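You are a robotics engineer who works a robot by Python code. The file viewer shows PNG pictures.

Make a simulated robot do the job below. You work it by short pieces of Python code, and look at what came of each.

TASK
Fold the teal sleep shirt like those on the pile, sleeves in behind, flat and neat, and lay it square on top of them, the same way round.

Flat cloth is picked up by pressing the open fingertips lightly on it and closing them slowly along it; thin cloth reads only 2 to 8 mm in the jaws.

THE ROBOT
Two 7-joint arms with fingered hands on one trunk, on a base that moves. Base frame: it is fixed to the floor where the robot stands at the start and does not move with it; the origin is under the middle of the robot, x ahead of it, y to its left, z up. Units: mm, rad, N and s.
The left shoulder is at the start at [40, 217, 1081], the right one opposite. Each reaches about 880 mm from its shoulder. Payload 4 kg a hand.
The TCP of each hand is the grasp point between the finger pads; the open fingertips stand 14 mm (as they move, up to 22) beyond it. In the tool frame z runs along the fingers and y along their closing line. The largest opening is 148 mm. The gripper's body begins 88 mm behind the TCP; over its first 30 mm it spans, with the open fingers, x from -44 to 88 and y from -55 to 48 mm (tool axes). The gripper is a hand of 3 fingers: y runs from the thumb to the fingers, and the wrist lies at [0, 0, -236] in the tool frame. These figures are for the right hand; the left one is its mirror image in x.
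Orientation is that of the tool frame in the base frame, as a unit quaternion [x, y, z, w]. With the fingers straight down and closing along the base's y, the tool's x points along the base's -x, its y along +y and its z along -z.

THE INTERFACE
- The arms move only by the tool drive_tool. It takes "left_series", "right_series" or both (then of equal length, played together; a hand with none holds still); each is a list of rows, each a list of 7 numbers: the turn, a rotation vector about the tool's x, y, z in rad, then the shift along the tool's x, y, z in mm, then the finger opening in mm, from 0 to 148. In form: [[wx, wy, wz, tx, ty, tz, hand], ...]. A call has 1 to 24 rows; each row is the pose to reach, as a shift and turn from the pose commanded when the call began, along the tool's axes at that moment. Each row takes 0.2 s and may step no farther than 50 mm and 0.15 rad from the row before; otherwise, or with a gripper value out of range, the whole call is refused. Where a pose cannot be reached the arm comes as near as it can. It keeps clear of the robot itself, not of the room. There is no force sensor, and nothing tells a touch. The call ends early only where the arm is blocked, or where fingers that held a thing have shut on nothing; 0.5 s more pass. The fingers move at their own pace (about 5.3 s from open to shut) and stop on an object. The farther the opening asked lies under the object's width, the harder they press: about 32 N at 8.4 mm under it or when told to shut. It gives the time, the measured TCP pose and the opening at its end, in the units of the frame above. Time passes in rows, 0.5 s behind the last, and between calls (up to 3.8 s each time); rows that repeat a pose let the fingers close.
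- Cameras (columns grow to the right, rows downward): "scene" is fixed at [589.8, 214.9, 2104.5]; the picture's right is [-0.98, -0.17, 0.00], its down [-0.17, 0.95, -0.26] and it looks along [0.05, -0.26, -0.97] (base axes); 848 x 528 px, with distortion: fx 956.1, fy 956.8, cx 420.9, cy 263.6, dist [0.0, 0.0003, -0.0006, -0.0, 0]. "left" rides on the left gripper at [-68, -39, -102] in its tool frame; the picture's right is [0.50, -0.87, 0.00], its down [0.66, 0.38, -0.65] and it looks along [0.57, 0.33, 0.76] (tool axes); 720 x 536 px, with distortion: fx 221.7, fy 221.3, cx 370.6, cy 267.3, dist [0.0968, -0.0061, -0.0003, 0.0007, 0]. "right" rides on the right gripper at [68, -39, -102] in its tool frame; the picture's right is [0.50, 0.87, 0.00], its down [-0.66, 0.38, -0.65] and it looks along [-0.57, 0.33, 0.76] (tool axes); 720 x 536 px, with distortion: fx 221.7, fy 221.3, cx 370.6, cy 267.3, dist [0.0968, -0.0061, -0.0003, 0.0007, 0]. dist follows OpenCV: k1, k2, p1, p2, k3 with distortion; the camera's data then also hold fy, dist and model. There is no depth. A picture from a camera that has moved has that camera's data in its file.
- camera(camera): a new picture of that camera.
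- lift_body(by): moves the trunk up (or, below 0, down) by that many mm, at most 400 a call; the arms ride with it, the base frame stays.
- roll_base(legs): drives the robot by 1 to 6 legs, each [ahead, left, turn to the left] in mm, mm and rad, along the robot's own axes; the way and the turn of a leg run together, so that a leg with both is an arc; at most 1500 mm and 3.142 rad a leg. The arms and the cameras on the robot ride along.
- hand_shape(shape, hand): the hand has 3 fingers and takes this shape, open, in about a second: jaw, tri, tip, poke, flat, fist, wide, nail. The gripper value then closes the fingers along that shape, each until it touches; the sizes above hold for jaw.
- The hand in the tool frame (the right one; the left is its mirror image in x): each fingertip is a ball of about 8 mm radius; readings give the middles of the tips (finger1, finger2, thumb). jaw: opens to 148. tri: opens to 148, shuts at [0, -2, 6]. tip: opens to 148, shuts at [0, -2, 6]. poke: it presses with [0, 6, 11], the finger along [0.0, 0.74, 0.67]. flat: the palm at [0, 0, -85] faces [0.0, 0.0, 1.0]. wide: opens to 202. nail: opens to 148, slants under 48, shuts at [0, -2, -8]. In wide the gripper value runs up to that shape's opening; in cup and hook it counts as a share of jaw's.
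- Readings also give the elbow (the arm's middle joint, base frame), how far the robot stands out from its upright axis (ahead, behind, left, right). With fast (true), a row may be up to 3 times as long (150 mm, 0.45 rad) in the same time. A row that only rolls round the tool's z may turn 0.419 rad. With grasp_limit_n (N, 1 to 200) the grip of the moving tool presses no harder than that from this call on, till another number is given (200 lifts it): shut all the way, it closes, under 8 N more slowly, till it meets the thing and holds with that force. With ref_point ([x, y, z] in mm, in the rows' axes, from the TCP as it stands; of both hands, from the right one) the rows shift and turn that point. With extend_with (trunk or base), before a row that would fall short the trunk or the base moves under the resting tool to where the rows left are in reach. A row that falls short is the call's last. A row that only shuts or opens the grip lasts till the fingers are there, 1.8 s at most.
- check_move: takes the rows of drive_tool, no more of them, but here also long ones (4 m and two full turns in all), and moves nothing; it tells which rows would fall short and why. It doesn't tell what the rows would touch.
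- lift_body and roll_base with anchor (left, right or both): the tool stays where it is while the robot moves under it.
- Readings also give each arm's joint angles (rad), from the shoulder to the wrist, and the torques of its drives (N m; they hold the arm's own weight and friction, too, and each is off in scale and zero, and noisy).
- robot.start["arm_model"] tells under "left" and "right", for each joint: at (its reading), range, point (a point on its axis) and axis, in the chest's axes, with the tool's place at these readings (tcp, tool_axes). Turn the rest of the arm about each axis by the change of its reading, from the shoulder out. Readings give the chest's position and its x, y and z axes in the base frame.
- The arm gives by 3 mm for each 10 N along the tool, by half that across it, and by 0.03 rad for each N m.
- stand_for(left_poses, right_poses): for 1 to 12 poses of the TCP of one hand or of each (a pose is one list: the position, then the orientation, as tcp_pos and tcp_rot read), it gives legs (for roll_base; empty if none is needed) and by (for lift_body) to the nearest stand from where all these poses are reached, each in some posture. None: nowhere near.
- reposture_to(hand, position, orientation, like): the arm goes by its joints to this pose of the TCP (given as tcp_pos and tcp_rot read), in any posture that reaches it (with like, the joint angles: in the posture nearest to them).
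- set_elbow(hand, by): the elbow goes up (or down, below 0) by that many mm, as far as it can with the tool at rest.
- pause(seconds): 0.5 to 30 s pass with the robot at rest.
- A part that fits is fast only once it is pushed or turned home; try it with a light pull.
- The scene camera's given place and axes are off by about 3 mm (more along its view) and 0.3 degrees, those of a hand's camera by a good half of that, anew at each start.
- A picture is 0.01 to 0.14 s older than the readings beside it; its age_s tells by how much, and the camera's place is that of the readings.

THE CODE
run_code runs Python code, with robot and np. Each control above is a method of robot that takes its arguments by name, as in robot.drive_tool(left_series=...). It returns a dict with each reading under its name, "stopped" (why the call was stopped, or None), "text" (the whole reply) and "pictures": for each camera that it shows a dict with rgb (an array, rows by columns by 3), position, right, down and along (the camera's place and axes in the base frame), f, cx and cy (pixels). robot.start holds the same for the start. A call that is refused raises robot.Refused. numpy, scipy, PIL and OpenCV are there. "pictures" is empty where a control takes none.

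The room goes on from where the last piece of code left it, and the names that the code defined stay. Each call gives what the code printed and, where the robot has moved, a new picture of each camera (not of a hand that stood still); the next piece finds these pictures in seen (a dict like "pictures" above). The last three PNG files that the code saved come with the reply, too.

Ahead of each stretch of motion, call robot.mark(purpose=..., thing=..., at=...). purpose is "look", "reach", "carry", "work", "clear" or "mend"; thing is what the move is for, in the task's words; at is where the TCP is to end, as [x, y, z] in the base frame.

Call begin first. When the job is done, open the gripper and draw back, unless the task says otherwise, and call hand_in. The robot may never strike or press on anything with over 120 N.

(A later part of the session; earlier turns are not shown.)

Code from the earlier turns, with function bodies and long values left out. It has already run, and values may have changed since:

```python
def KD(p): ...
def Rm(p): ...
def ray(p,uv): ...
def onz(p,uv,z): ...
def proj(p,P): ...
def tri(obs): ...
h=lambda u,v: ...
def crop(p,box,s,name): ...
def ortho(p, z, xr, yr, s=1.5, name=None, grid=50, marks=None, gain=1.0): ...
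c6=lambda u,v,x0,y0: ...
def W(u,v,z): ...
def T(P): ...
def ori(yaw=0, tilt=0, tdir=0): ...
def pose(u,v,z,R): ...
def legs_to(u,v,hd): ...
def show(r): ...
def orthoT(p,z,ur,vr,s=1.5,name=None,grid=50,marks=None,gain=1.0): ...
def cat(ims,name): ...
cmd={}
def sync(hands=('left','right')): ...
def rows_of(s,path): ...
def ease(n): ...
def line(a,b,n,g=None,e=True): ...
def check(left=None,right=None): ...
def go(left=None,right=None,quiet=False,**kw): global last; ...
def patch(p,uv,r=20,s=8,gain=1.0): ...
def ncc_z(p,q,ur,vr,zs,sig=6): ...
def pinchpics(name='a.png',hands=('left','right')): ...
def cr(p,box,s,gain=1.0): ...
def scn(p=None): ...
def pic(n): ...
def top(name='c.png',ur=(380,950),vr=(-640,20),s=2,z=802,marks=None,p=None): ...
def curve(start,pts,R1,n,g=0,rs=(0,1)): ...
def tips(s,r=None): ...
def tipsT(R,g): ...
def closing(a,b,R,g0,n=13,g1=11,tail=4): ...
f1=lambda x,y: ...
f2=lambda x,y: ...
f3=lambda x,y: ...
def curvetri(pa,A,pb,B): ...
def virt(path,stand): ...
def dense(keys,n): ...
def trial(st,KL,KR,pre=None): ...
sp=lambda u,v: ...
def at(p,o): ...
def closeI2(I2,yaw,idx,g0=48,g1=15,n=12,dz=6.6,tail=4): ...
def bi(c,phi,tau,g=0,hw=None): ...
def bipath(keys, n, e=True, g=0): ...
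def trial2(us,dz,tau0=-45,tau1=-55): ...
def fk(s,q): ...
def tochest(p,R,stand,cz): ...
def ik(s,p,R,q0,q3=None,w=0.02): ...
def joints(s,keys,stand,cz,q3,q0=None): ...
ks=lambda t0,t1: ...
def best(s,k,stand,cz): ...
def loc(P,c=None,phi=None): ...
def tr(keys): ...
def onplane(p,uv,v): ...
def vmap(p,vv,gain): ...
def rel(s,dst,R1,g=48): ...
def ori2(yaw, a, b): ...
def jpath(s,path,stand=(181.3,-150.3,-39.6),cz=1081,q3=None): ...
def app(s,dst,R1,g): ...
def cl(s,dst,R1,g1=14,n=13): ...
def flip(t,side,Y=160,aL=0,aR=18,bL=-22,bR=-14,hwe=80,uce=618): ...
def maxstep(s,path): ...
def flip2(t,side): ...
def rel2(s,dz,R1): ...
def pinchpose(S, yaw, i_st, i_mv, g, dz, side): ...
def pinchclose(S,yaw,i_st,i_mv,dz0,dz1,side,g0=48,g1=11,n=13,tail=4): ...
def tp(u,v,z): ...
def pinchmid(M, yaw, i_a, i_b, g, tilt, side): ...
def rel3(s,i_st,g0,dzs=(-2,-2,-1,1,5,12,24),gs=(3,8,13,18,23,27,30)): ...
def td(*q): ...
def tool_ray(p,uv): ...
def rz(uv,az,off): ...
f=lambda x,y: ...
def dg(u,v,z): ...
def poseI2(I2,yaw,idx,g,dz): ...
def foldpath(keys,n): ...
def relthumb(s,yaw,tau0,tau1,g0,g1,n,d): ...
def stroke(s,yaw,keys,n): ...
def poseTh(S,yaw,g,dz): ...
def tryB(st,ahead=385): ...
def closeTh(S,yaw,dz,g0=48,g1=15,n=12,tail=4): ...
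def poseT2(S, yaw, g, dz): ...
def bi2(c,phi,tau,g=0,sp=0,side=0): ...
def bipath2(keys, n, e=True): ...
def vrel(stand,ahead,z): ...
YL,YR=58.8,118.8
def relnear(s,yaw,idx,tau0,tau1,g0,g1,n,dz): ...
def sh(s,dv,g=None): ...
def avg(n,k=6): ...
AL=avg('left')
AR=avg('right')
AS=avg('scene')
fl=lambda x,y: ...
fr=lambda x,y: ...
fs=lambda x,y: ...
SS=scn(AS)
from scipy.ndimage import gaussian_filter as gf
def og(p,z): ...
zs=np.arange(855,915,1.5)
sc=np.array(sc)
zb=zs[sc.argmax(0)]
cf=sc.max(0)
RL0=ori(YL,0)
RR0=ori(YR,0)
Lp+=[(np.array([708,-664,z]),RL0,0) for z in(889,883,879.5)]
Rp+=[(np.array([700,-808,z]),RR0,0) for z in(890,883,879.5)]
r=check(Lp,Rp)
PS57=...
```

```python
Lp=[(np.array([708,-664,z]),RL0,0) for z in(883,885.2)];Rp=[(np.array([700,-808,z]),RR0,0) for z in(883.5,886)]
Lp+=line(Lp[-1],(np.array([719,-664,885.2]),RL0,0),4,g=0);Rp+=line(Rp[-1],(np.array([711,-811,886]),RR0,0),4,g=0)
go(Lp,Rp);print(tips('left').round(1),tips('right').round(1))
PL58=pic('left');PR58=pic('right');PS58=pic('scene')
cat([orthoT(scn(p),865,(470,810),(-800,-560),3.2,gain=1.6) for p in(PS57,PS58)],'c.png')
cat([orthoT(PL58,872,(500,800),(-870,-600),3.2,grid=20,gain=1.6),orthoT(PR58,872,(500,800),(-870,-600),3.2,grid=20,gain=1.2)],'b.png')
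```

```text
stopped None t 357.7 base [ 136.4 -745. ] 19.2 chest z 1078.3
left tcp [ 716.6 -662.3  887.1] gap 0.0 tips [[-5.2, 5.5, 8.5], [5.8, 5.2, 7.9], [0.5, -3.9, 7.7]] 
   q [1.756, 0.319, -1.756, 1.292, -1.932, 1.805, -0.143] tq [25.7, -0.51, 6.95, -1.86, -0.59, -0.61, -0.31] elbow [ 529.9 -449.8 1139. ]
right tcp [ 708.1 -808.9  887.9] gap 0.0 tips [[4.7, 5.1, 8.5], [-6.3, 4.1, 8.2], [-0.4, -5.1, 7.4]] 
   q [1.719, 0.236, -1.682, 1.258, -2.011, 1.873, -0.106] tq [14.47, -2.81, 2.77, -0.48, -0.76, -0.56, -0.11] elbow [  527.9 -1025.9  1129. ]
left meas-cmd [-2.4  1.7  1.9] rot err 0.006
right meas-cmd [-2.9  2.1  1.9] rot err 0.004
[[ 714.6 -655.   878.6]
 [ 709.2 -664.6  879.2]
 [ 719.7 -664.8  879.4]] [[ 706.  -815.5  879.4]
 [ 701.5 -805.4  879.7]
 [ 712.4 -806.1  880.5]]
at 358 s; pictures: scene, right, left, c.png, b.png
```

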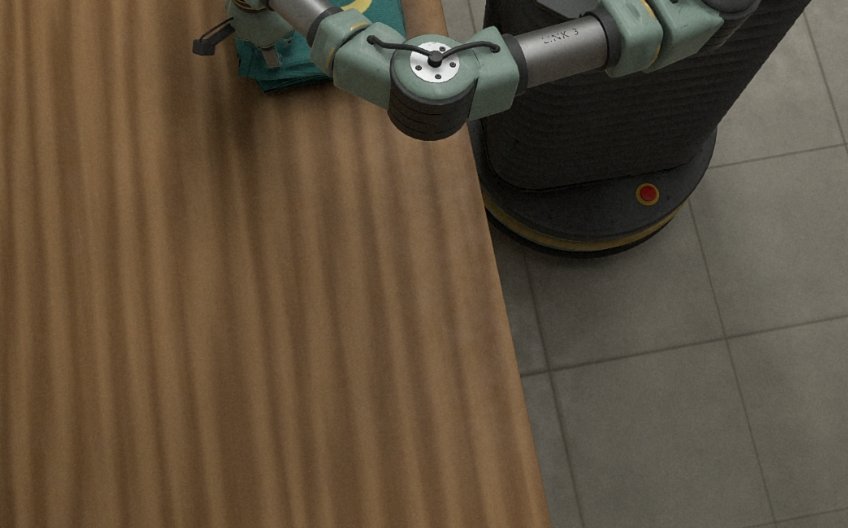

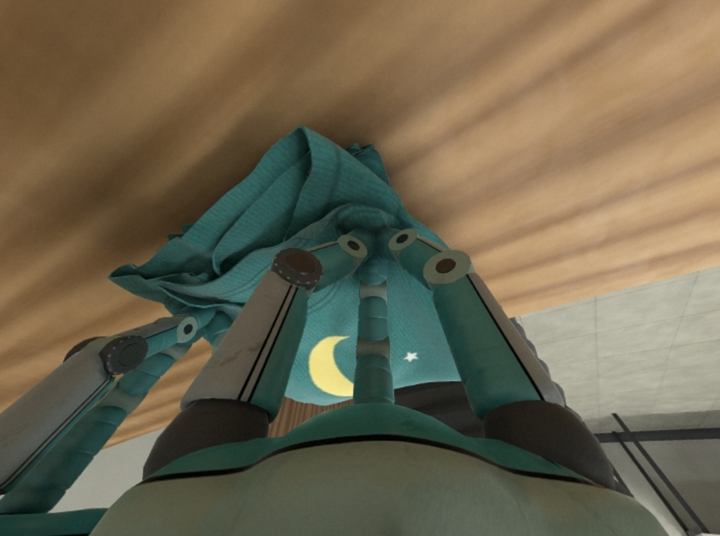

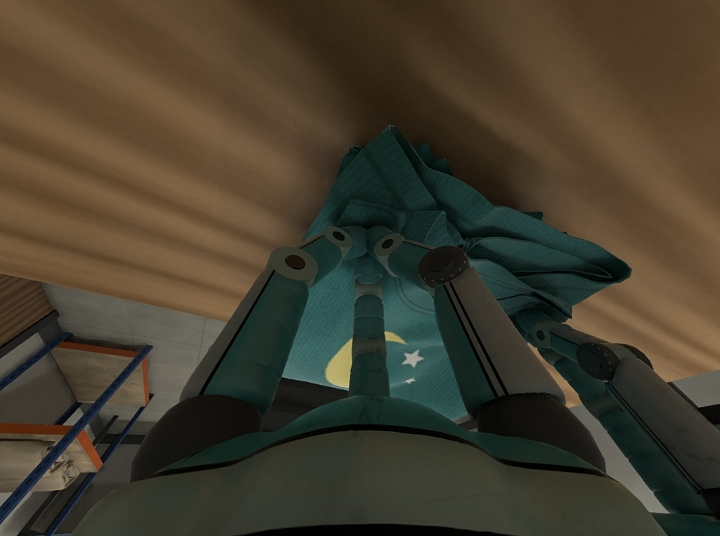

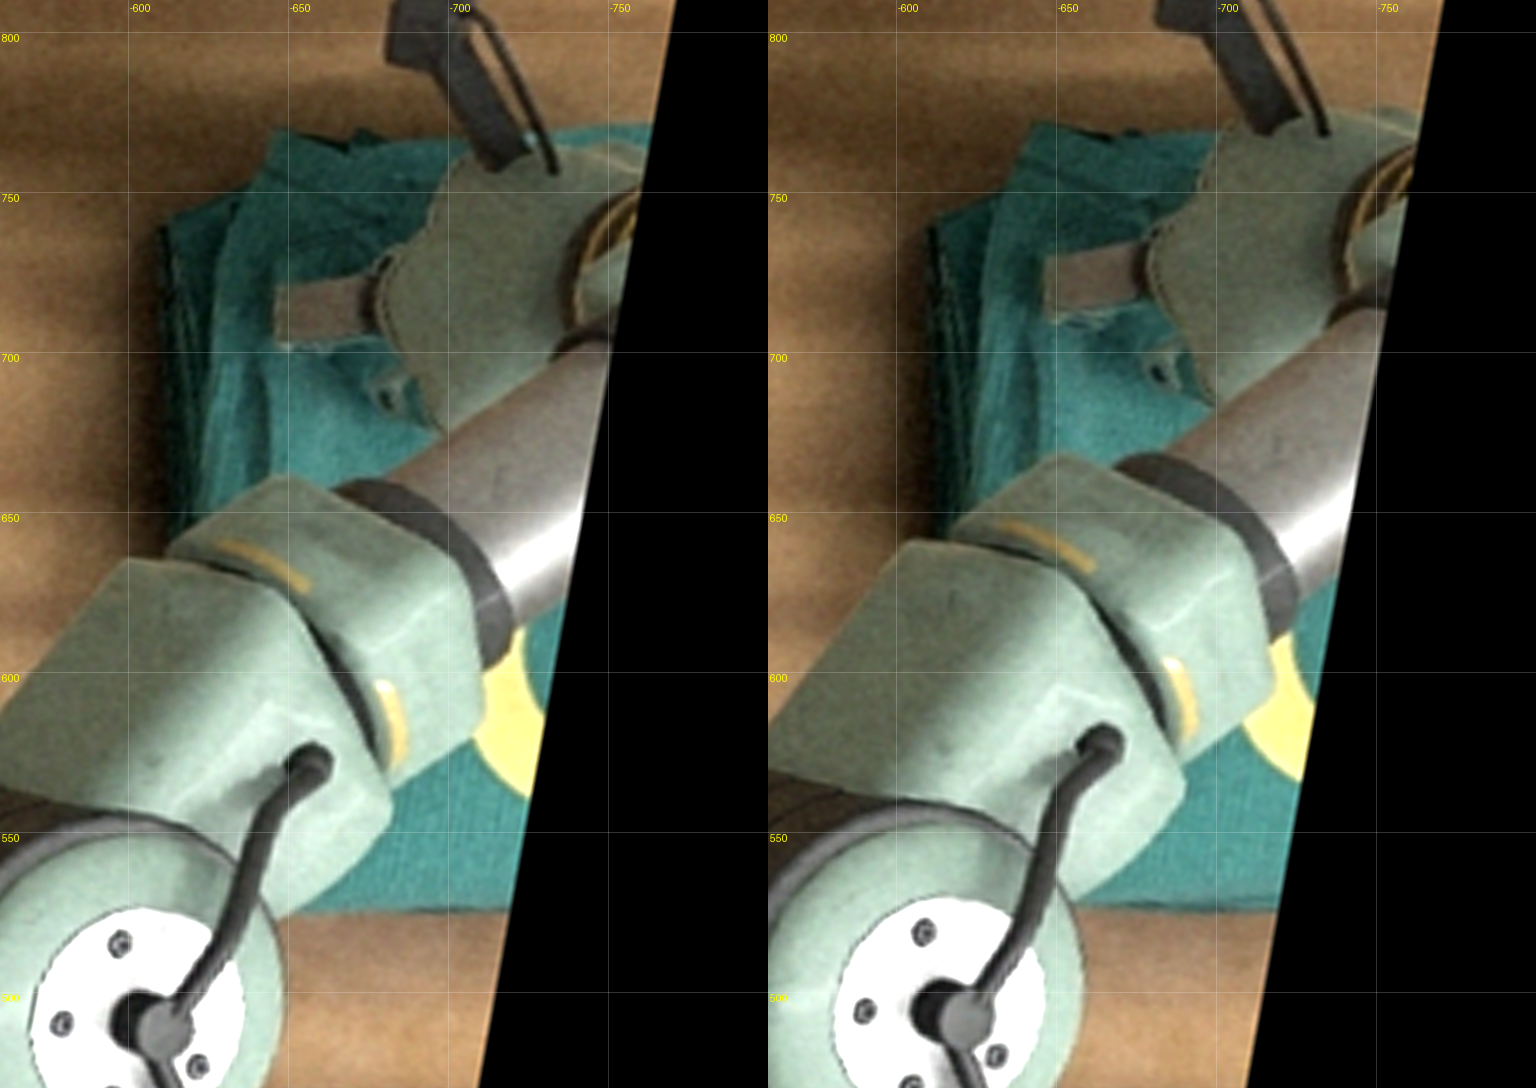

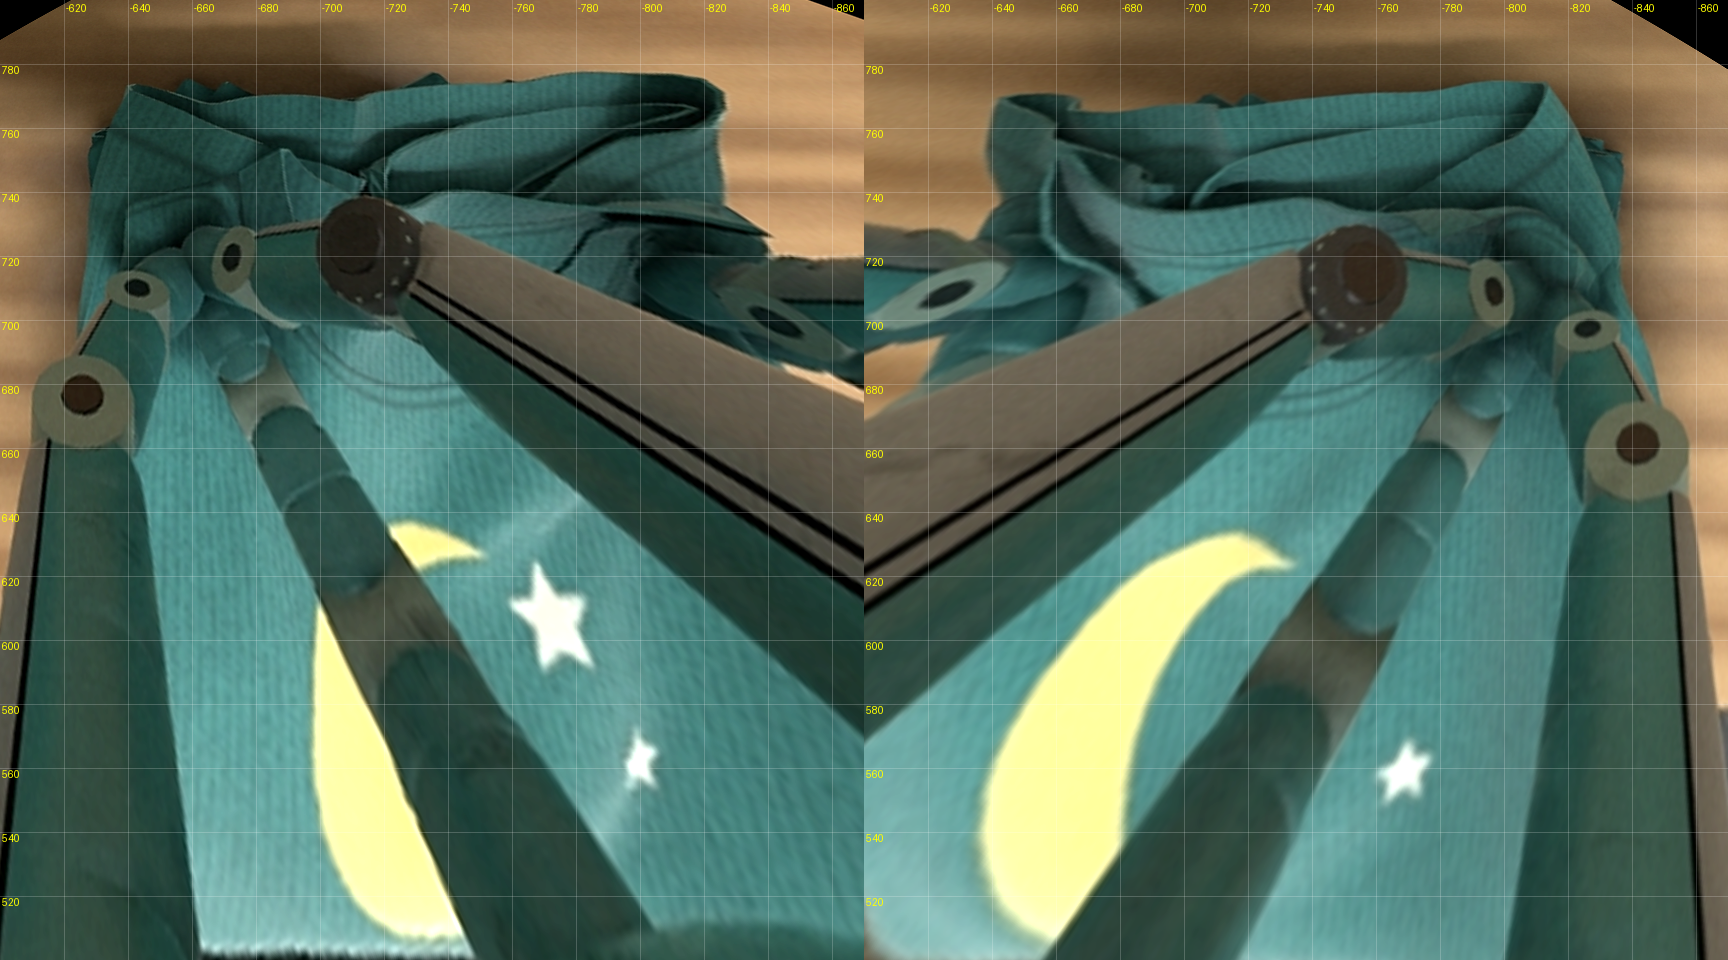

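```python
Lp=line(cmd['left'],(np.array([741,-662.5,885.4]),RL0,0),8,g=0);Rp=line(cmd['right'],(np.array([734,-818,886.2]),RR0,0),8,g=0)
go(Lp,Rp);print(tips('left').round(1),tips('right').round(1))
PL59=pic('left');PR59=pic('right');PS59=pic('scene')
cat([orthoT(scn(p),865,(470,810),(-800,-560),3.2,gain=1.6) for p in(PS58,PS59)],'c.png')
cat([orthoT(PL59,872,(500,800),(-870,-600),3.2,grid=20,gain=1.6),orthoT(PR59,872,(500,800),(-870,-600),3.2,grid=20,gain=1.2)],'b.png')
cat([cr(PL59,(270,140,520,340),3.6,2.1),cr(PR59,(230,140,480,340),3.6,1.4)],'a.png')
```

```text
stopped None t 360.2 base [ 136.5 -745. ] 19.2 chest z 1078.3
left tcp [ 738.5 -660.8  886.6] gap 0.0 tips [[-5.2, 5.5, 8.5], [5.8, 5.2, 7.9], [0.5, -3.9, 7.7]] 
   q [1.751, 0.278, -1.772, 1.161, -1.918, 1.808, -0.236] tq [26.38, -0.24, 6.18, -1.95, -0.78, -0.69, -0.3] elbow [ 533.8 -465.1 1138. ]
right tcp [ 732.  -815.4  887.6] gap 0.0 tips [[4.8, 5.1, 8.6], [-6.3, 4.1, 8.2], [-0.4, -5.1, 7.4]] 
   q [1.719, 0.199, -1.702, 1.121, -1.995, 1.871, -0.209] tq [15.17, -2.64, 3.16, -0.35, -0.52, -0.49, -0.11] elbow [  530.5 -1013.   1129. ]
left meas-cmd [-2.5  1.7  1.2] rot err 0.006
right meas-cmd [-2.   2.6  1.4] rot err 0.002
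[[ 736.5 -653.5  878.1]
 [ 731.1 -663.1  878.7]
 [ 741.6 -663.3  878.9]] [[ 729.8 -822.1  879. ]
 [ 725.3 -811.9  879.4]
 [ 736.2 -812.6  880.2]]
at 361 s; pictures: scene, right, left, c.png, b.png, a.png
```

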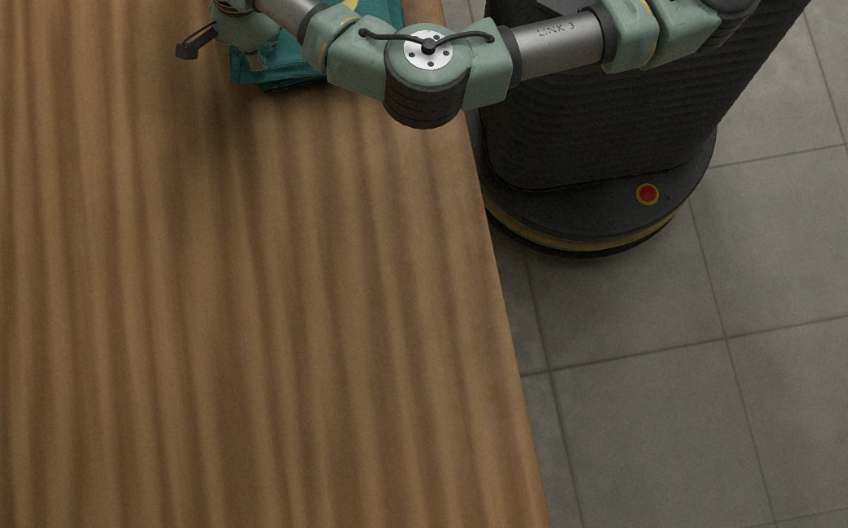

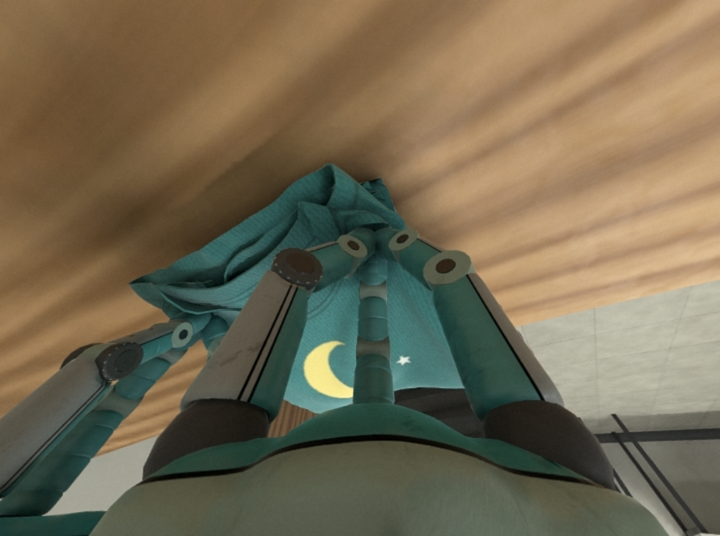

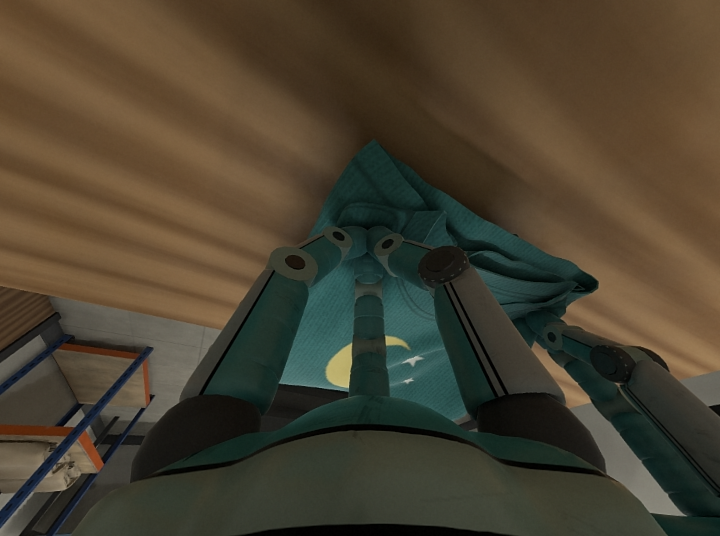

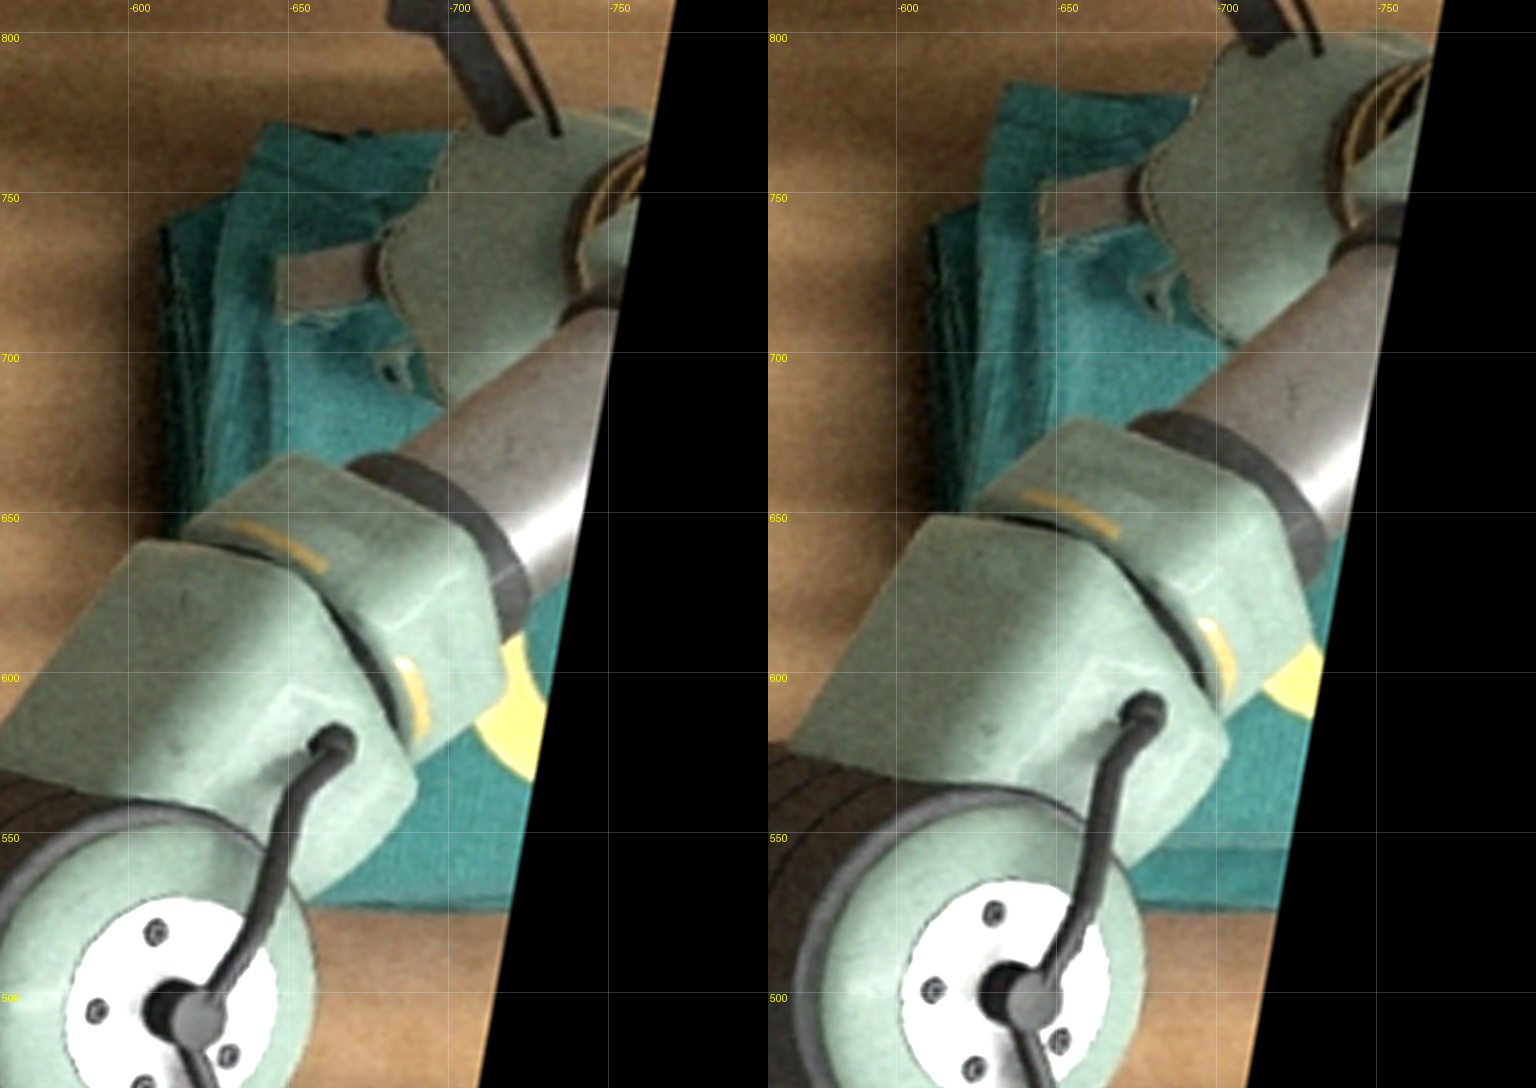

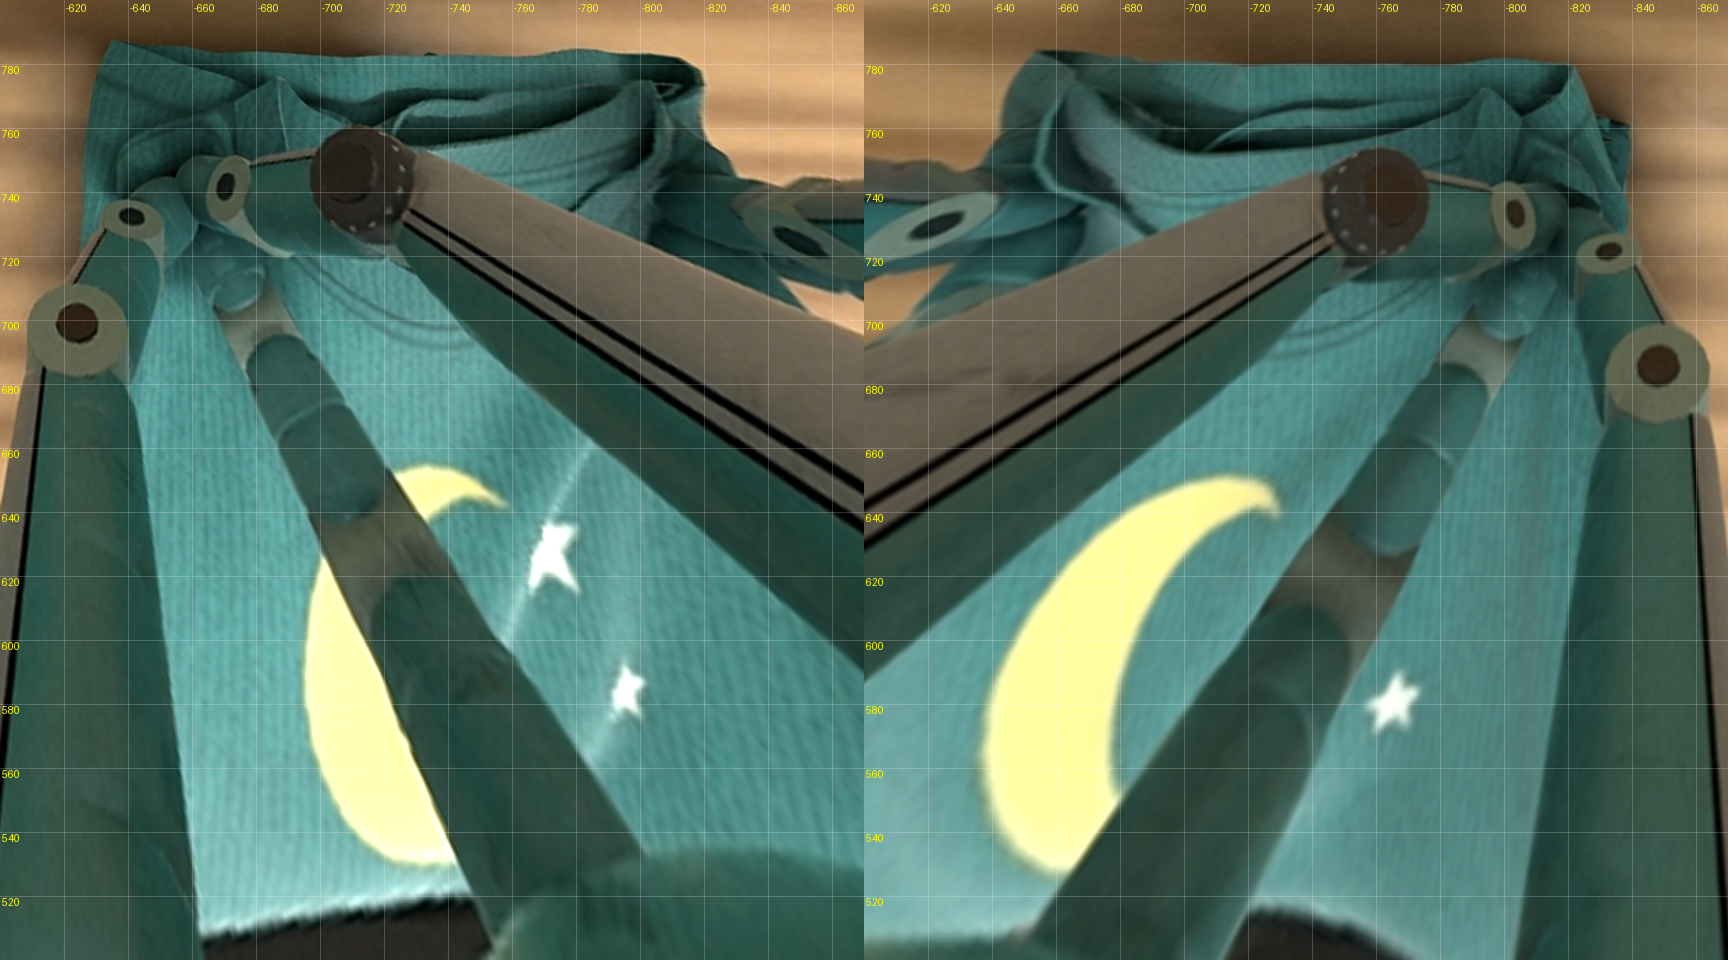

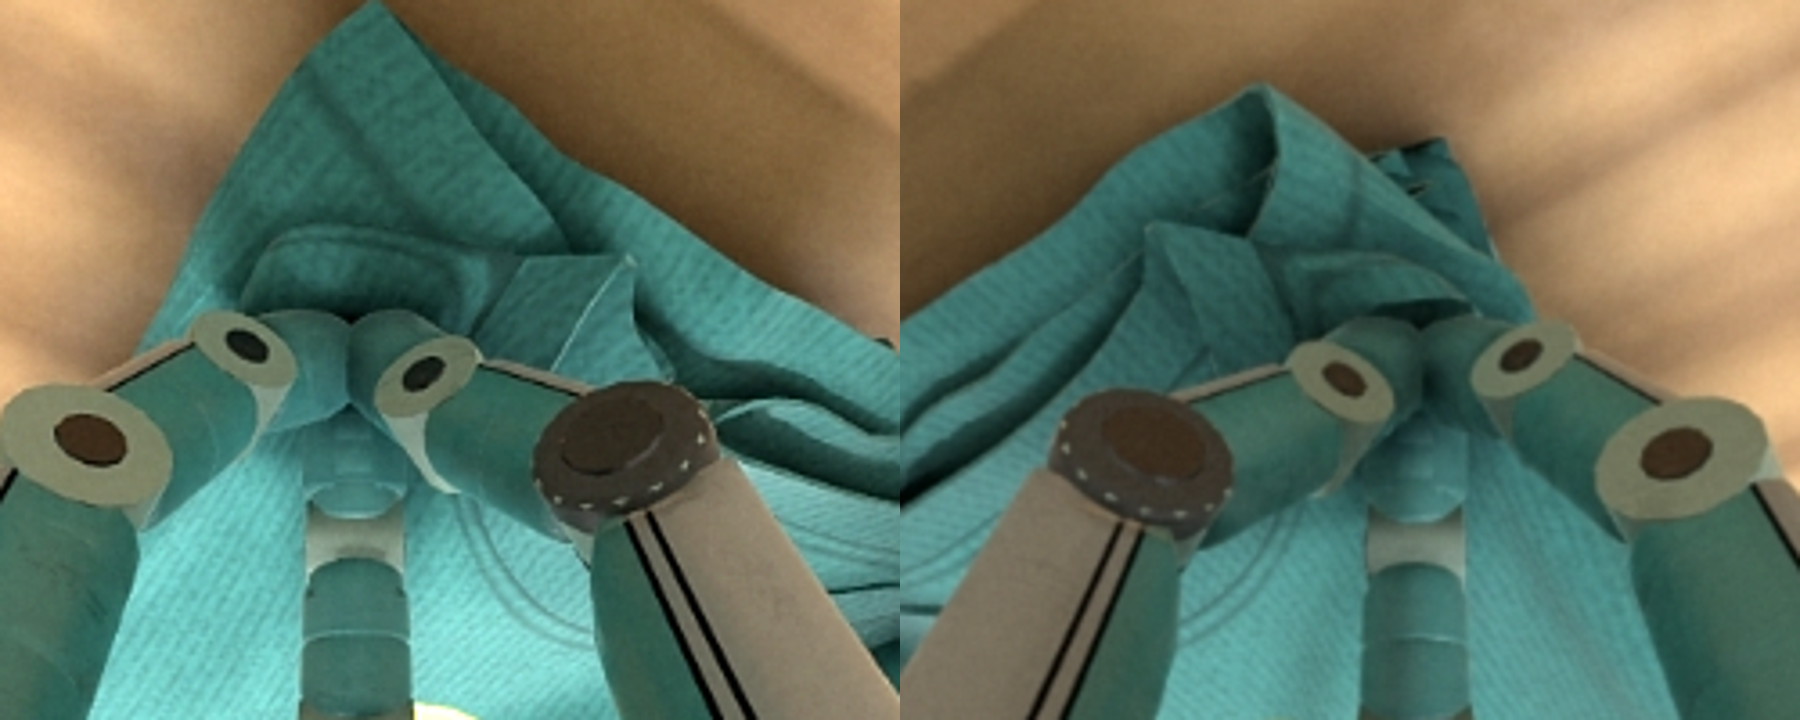

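```python
Lp=[sh('left',(-2,1,4)),sh('left',(-2,1,16))];Rp=[sh('right',(-2,1,4)),sh('right',(-2,1,16))]
cl=curve(Lp[-1],[(728,-658,950),(645,-650,1010)],RL0,11,g=0);cr_=curve(Rp[-1],[(724,-818,950),(645,-826,1010)],RR0,11,g=0)
Lp+=[(p,R,min(60,5.5*(i+1))) for i,(p,R,g) in enumerate(cl)];Rp+=[(p,R,min(60,5.5*(i+1))) for i,(p,R,g) in enumerate(cr_)]
r=check(Lp,Rp)
if 'every row' in r['text']:
    robot.mark(purpose='reach',thing='folded teal sleep shirt, fold end: square it on the pile',at=list(map(float,W(560,-660,890))))
    go(Lp,Rp)
    AL=avg('left',4);AR=avg('right',4);AS=avg('scene',3)
    cat([cr(AL,(280,0,600,330),2.8,1.9),cr(AR,(140,0,460,330),2.8,1.3)],'a.png')
    cat([orthoT(AL,880,(490,810),(-880,-590),3,grid=20,gain=1.7),orthoT(AR,880,(490,810),(-880,-590),3,grid=20,gain=1.2)],'b.png')
    top('c.png',ur=(470,810),vr=(-800,-560),s=3.4,z=870,p=AS)
    print(T(AL['position']),T(AR['position']))
```

```text
every row is in reach
left fingertips at the last pose, as now bent (base frame): [[826.0, -378.0, 1002.0], [824.0, -389.0, 1002.0], [834.0, -384.0, 1002.0]]
right fingertips at the last pose, as now bent (base frame): [[891.0, -556.0, 1001.0], [884.0, -548.0, 1002.0], [894.0, -545.0, 1002.0]]
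stopped None t 365.0 base [ 136.5 -745. ] 19.2 chest z 1077.5
left tcp [ 645.6 -647.8 1010.1] gap 58.3 tips [[-33.1, 18.9, 6.4], [33.4, 18.8, 6.3], [-0.1, -38.1, 5.4]] 
   q [1.993, 0.435, -1.681, 1.552, -1.866, 2.014, -0.087] tq [25.78, -1.04, 8.85, -1.89, 0.1, -0.01, -0.26] elbow [ 495.7 -409.4 1216. ]
right tcp [ 645.3 -823.6 1010.7] gap 59.4 tips [[33.7, 18.3, 5.6], [-32.7, 19.1, 5.6], [0.0, -38.2, 5.6]] 
   q [1.946, 0.337, -1.606, 1.484, -1.939, 2.082, -0.07] tq [14.55, -3.41, 3.88, -0.83, -0.19, -0.2, -0.02] elbow [  499.8 -1061.3  1207. ]
left meas-cmd [0.6 2.2 0.1] rot err 0.005
right meas-cmd [0.3 2.4 0.7] rot err 0.006
[ 714.1 -609.5 1112. ] [ 711.7 -864.  1113.3]
at 365 s; pictures: scene, right, left, a.png, b.png, c.png
```

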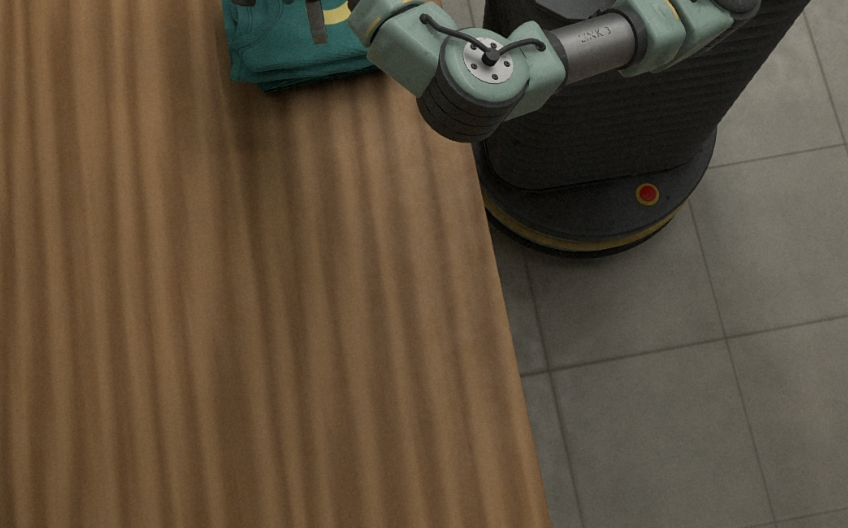

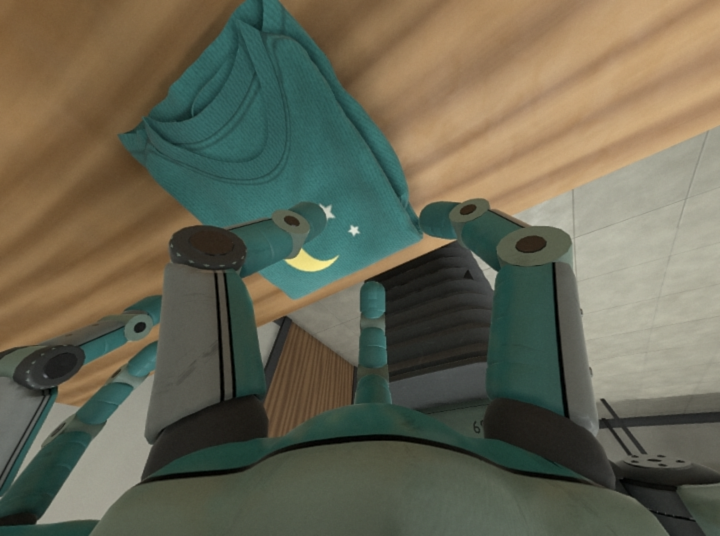

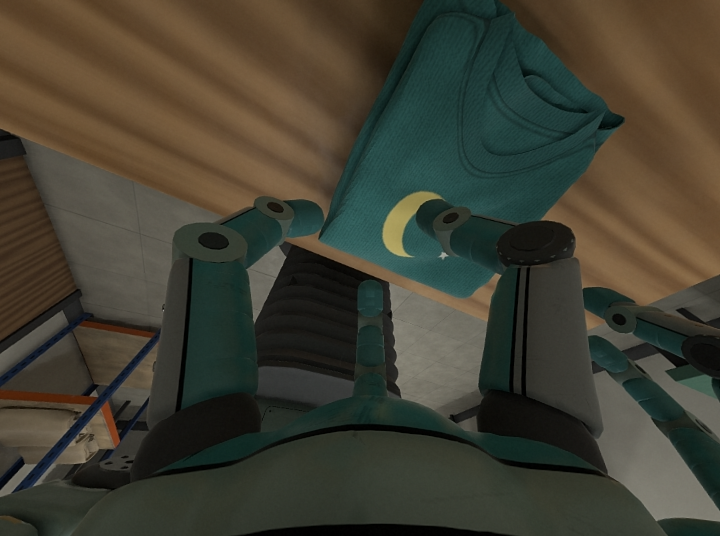

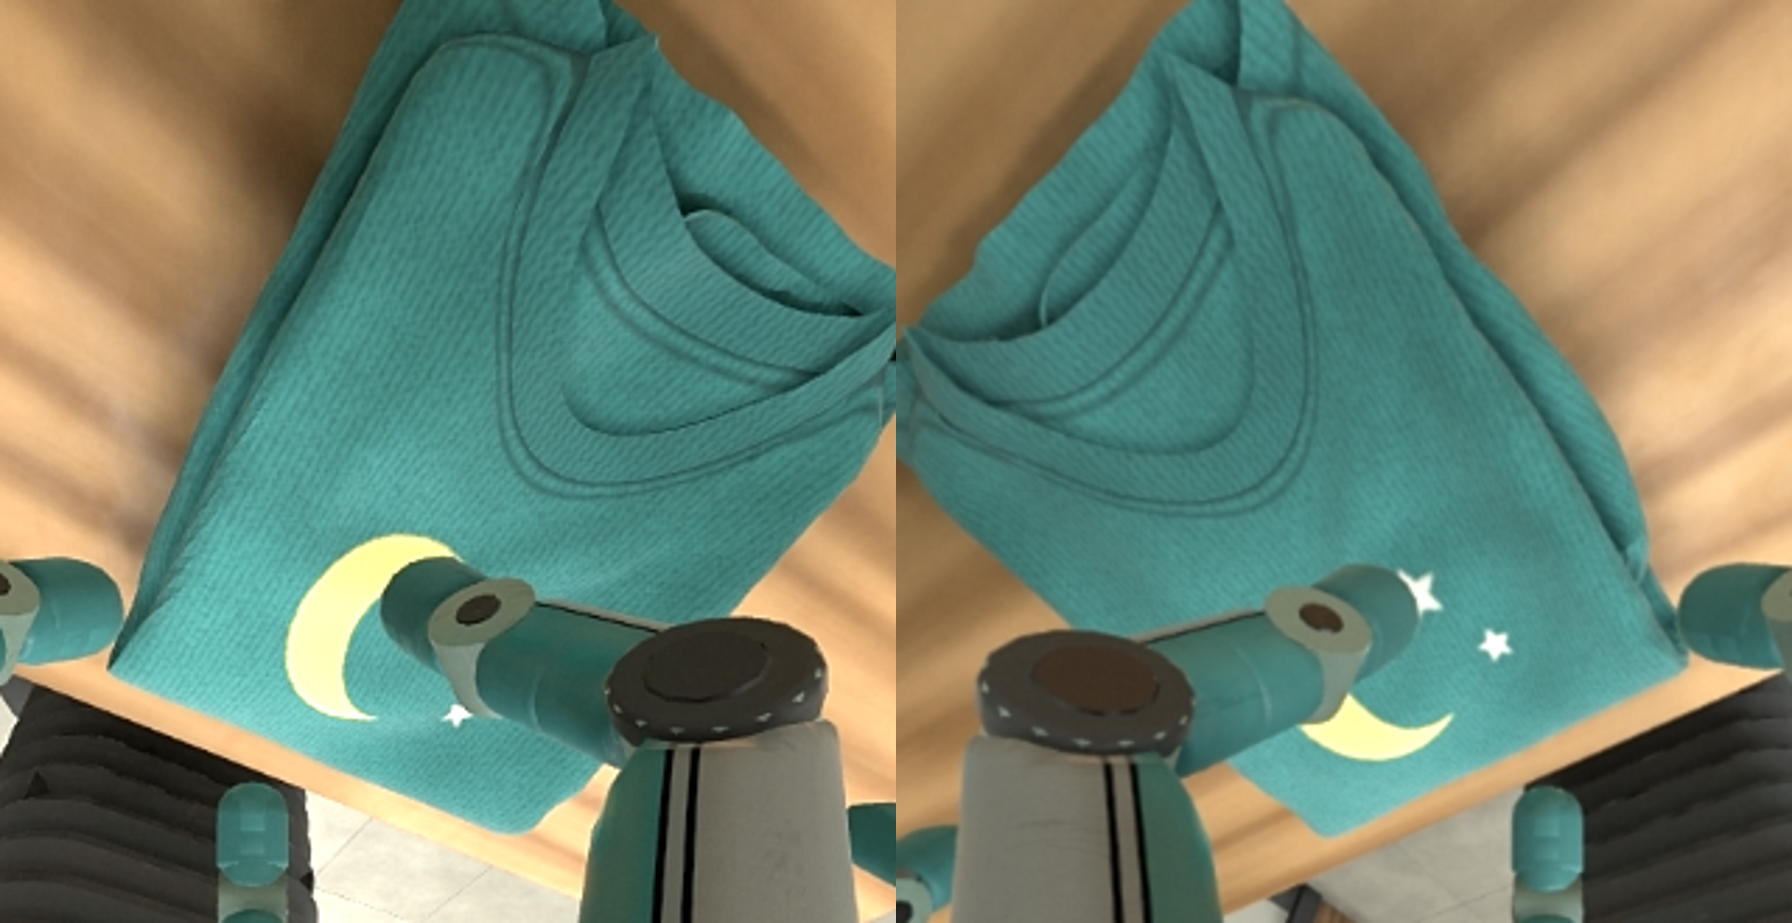

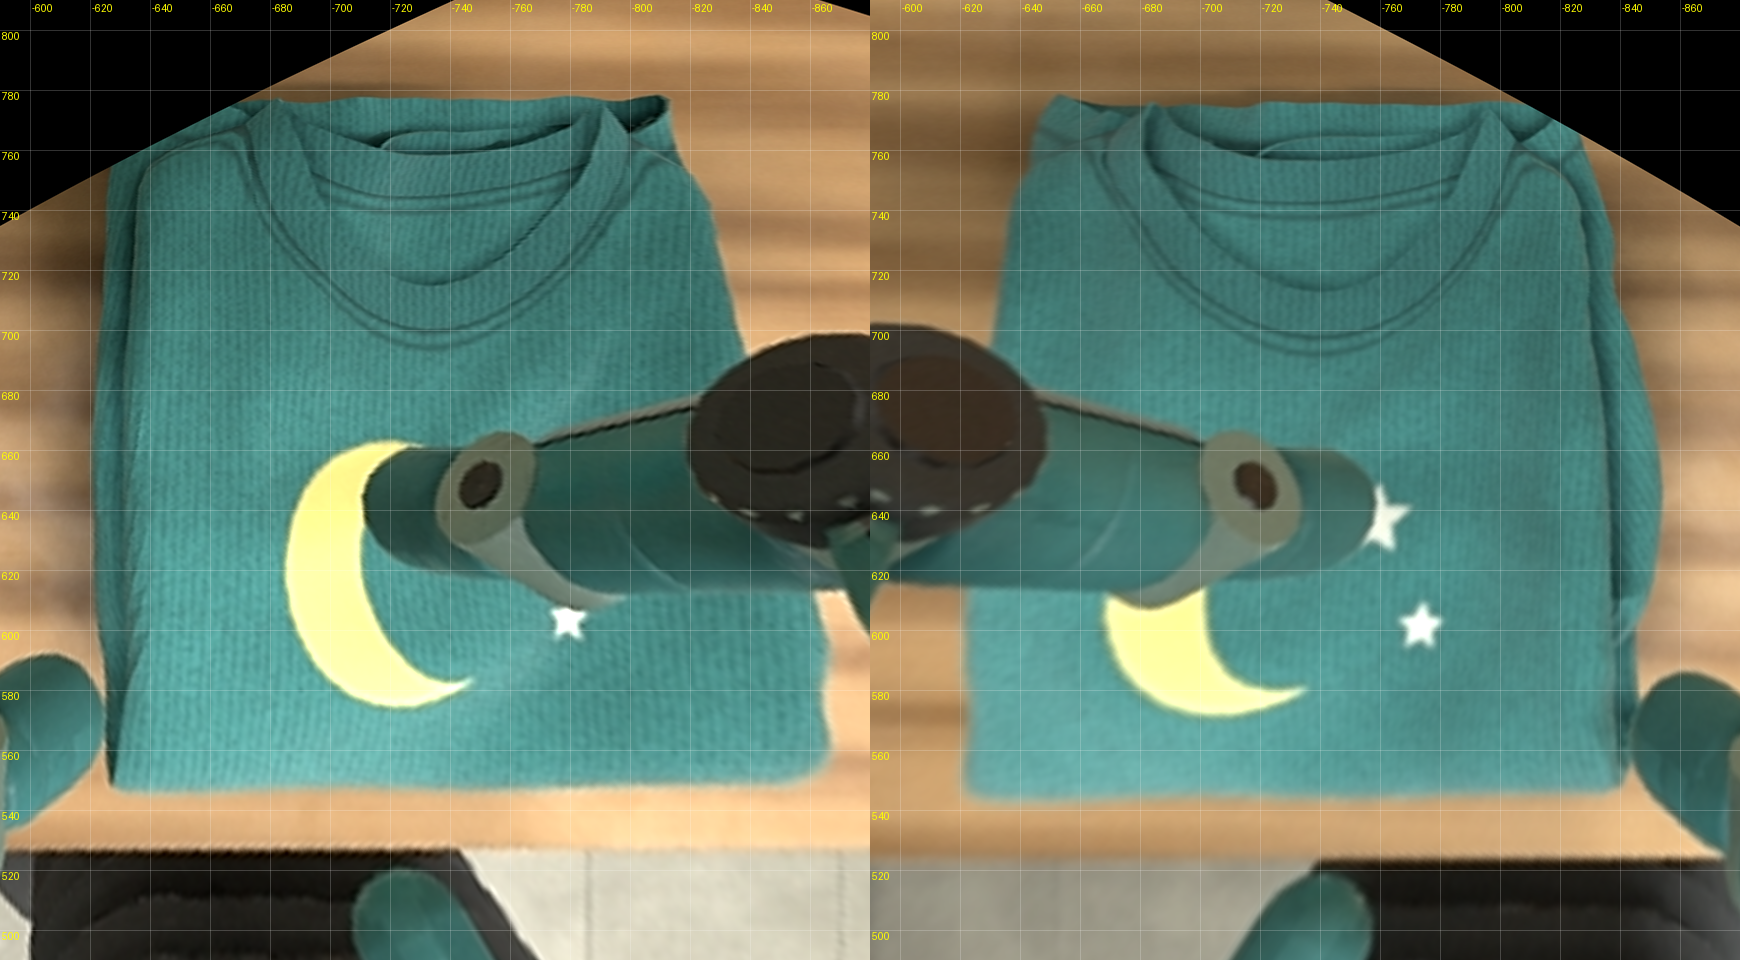

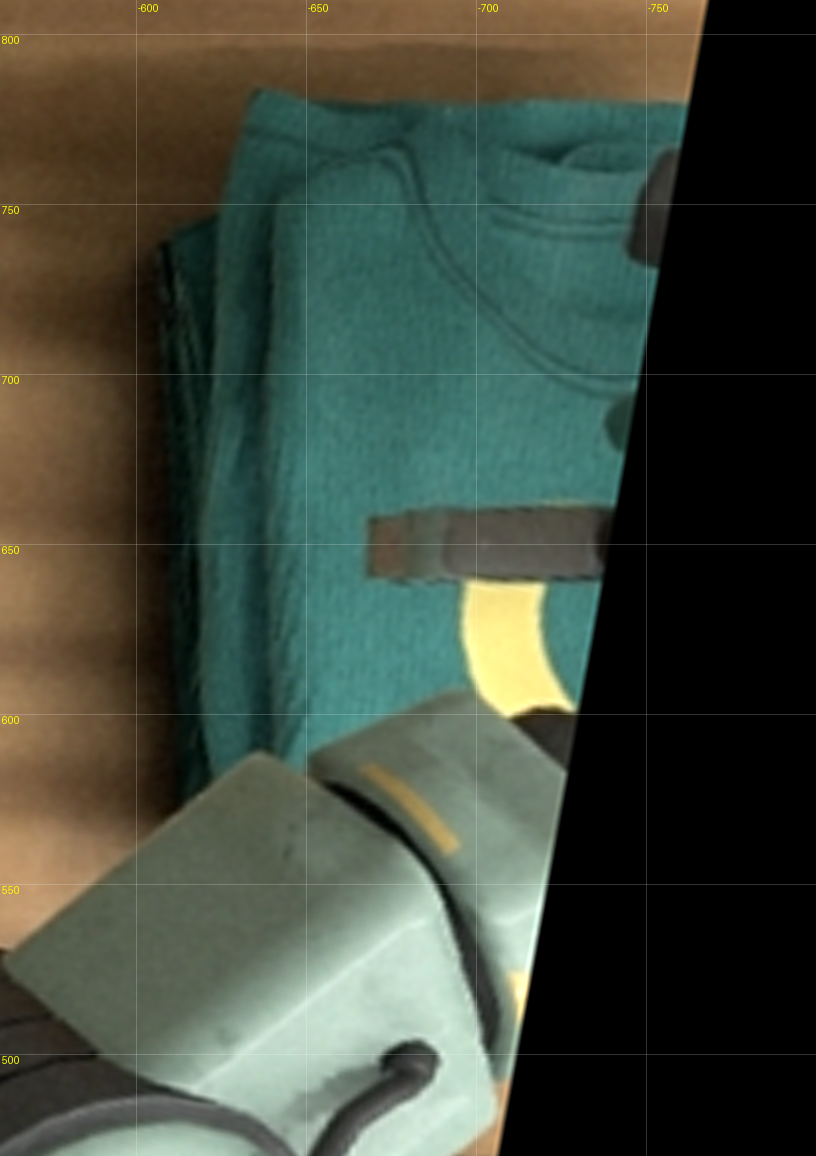

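```python
RLp=ori(60,25,270);RRp=ori(120,25,90);gl,gr=54,44
ol=tipsT(RLp,gl);orr=tipsT(RRp,gr);ml=(ol[0]+ol[2])/2;mr=(orr[1]+orr[2])/2
print(ol.round(1),orr.round(1))
def pl_(u,v,z):return (np.array([u,v,z],float)-ml,RLp,gl)
def pr_(u,v,z):return (np.array([u,v,z],float)-mr,RRp,gr)
Lp=curve(cmd['left'],[pl_(640,-615,950)[0],pl_(640,-603,890)[0],pl_(640,-604,860)[0]],RLp,11,g=gl)
Rp=curve(cmd['right'],[pr_(642,-860,950)[0],pr_(642,-872,890)[0],pr_(642,-871,860)[0]],RRp,11,g=gr)
Lp+=curve(Lp[-1],[pl_(640,*q)[0] for q in((-613,860),(-622,867),(-630,873),(-638,876))],RLp,9,g=gl)
Rp+=curve(Rp[-1],[pr_(642,*q)[0] for q in((-860,860),(-850,868),(-841,874),(-833,876))],RRp,9,g=gr)
print(maxstep('left',Lp),maxstep('right',Rp))
for (p,R,g),(p2,R2,g2) in zip(Lp[5:],Rp[5:]):print((p+tipsT(R,g))[[0,2]].round()[:,1:].tolist(),(p2+tipsT(R2,g2))[[1,2]].round()[:,1:].tolist())
r=check(Lp,Rp)
```

```text
[[-30.3 -18.4   2. ]
 [ -0.   29.2 -20.2]
 [ 30.3 -18.4   2. ]] [[ -0.  -24.7 -18.1]
 [-26.   16.1   0.9]
 [ 26.   16.1   0.9]]
(np.float64(20.5), 0.053) (np.float64(20.3), 0.053)
[[-609.0, 933.0], [-610.0, 933.0]] [[-866.0, 932.0], [-866.0, 932.0]]
[[-605.0, 914.0], [-605.0, 914.0]] [[-870.0, 913.0], [-870.0, 913.0]]
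[[-603.0, 895.0], [-603.0, 895.0]] [[-872.0, 895.0], [-872.0, 895.0]]
[[-603.0, 880.0], [-603.0, 880.0]] [[-872.0, 880.0], [-872.0, 880.0]]
[[-604.0, 868.0], [-604.0, 868.0]] [[-871.0, 868.0], [-871.0, 868.0]]
[[-604.0, 860.0], [-604.0, 860.0]] [[-871.0, 860.0], [-871.0, 860.0]]
[[-606.0, 860.0], [-606.0, 860.0]] [[-868.0, 860.0], [-868.0, 860.0]]
[[-610.0, 860.0], [-610.0, 860.0]] [[-864.0, 859.0], [-864.0, 859.0]]
[[-615.0, 861.0], [-615.0, 861.0]] [[-859.0, 860.0], [-859.0, 860.0]]
[[-619.0, 864.0], [-619.0, 864.0]] [[-854.0, 864.0], [-854.0, 864.0]]
[[-623.0, 868.0], [-623.0, 868.0]] [[-849.0, 869.0], [-849.0, 869.0]]
[[-628.0, 872.0], [-628.0, 872.0]] [[-845.0, 872.0], [-845.0, 872.0]]
[[-632.0, 874.0], [-632.0, 874.0]] [[-840.0, 874.0], [-840.0, 874.0]]
[[-636.0, 875.0], [-636.0, 875.0]] [[-836.0, 876.0], [-836.0, 876.0]]
[[-638.0, 876.0], [-638.0, 876.0]] [[-833.0, 876.0], [-833.0, 876.0]]
every row is in reach
left fingertips at the last pose, as now bent (base frame): [[804.0, -327.0, 852.0], [791.0, -387.0, 876.0], [853.0, -364.0, 876.0]]
right fingertips at the last pose, as now bent (base frame): [[907.0, -602.0, 854.0], [859.0, -564.0, 878.0], [920.0, -542.0, 878.0]]
at 365 s; pictures: scene
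```

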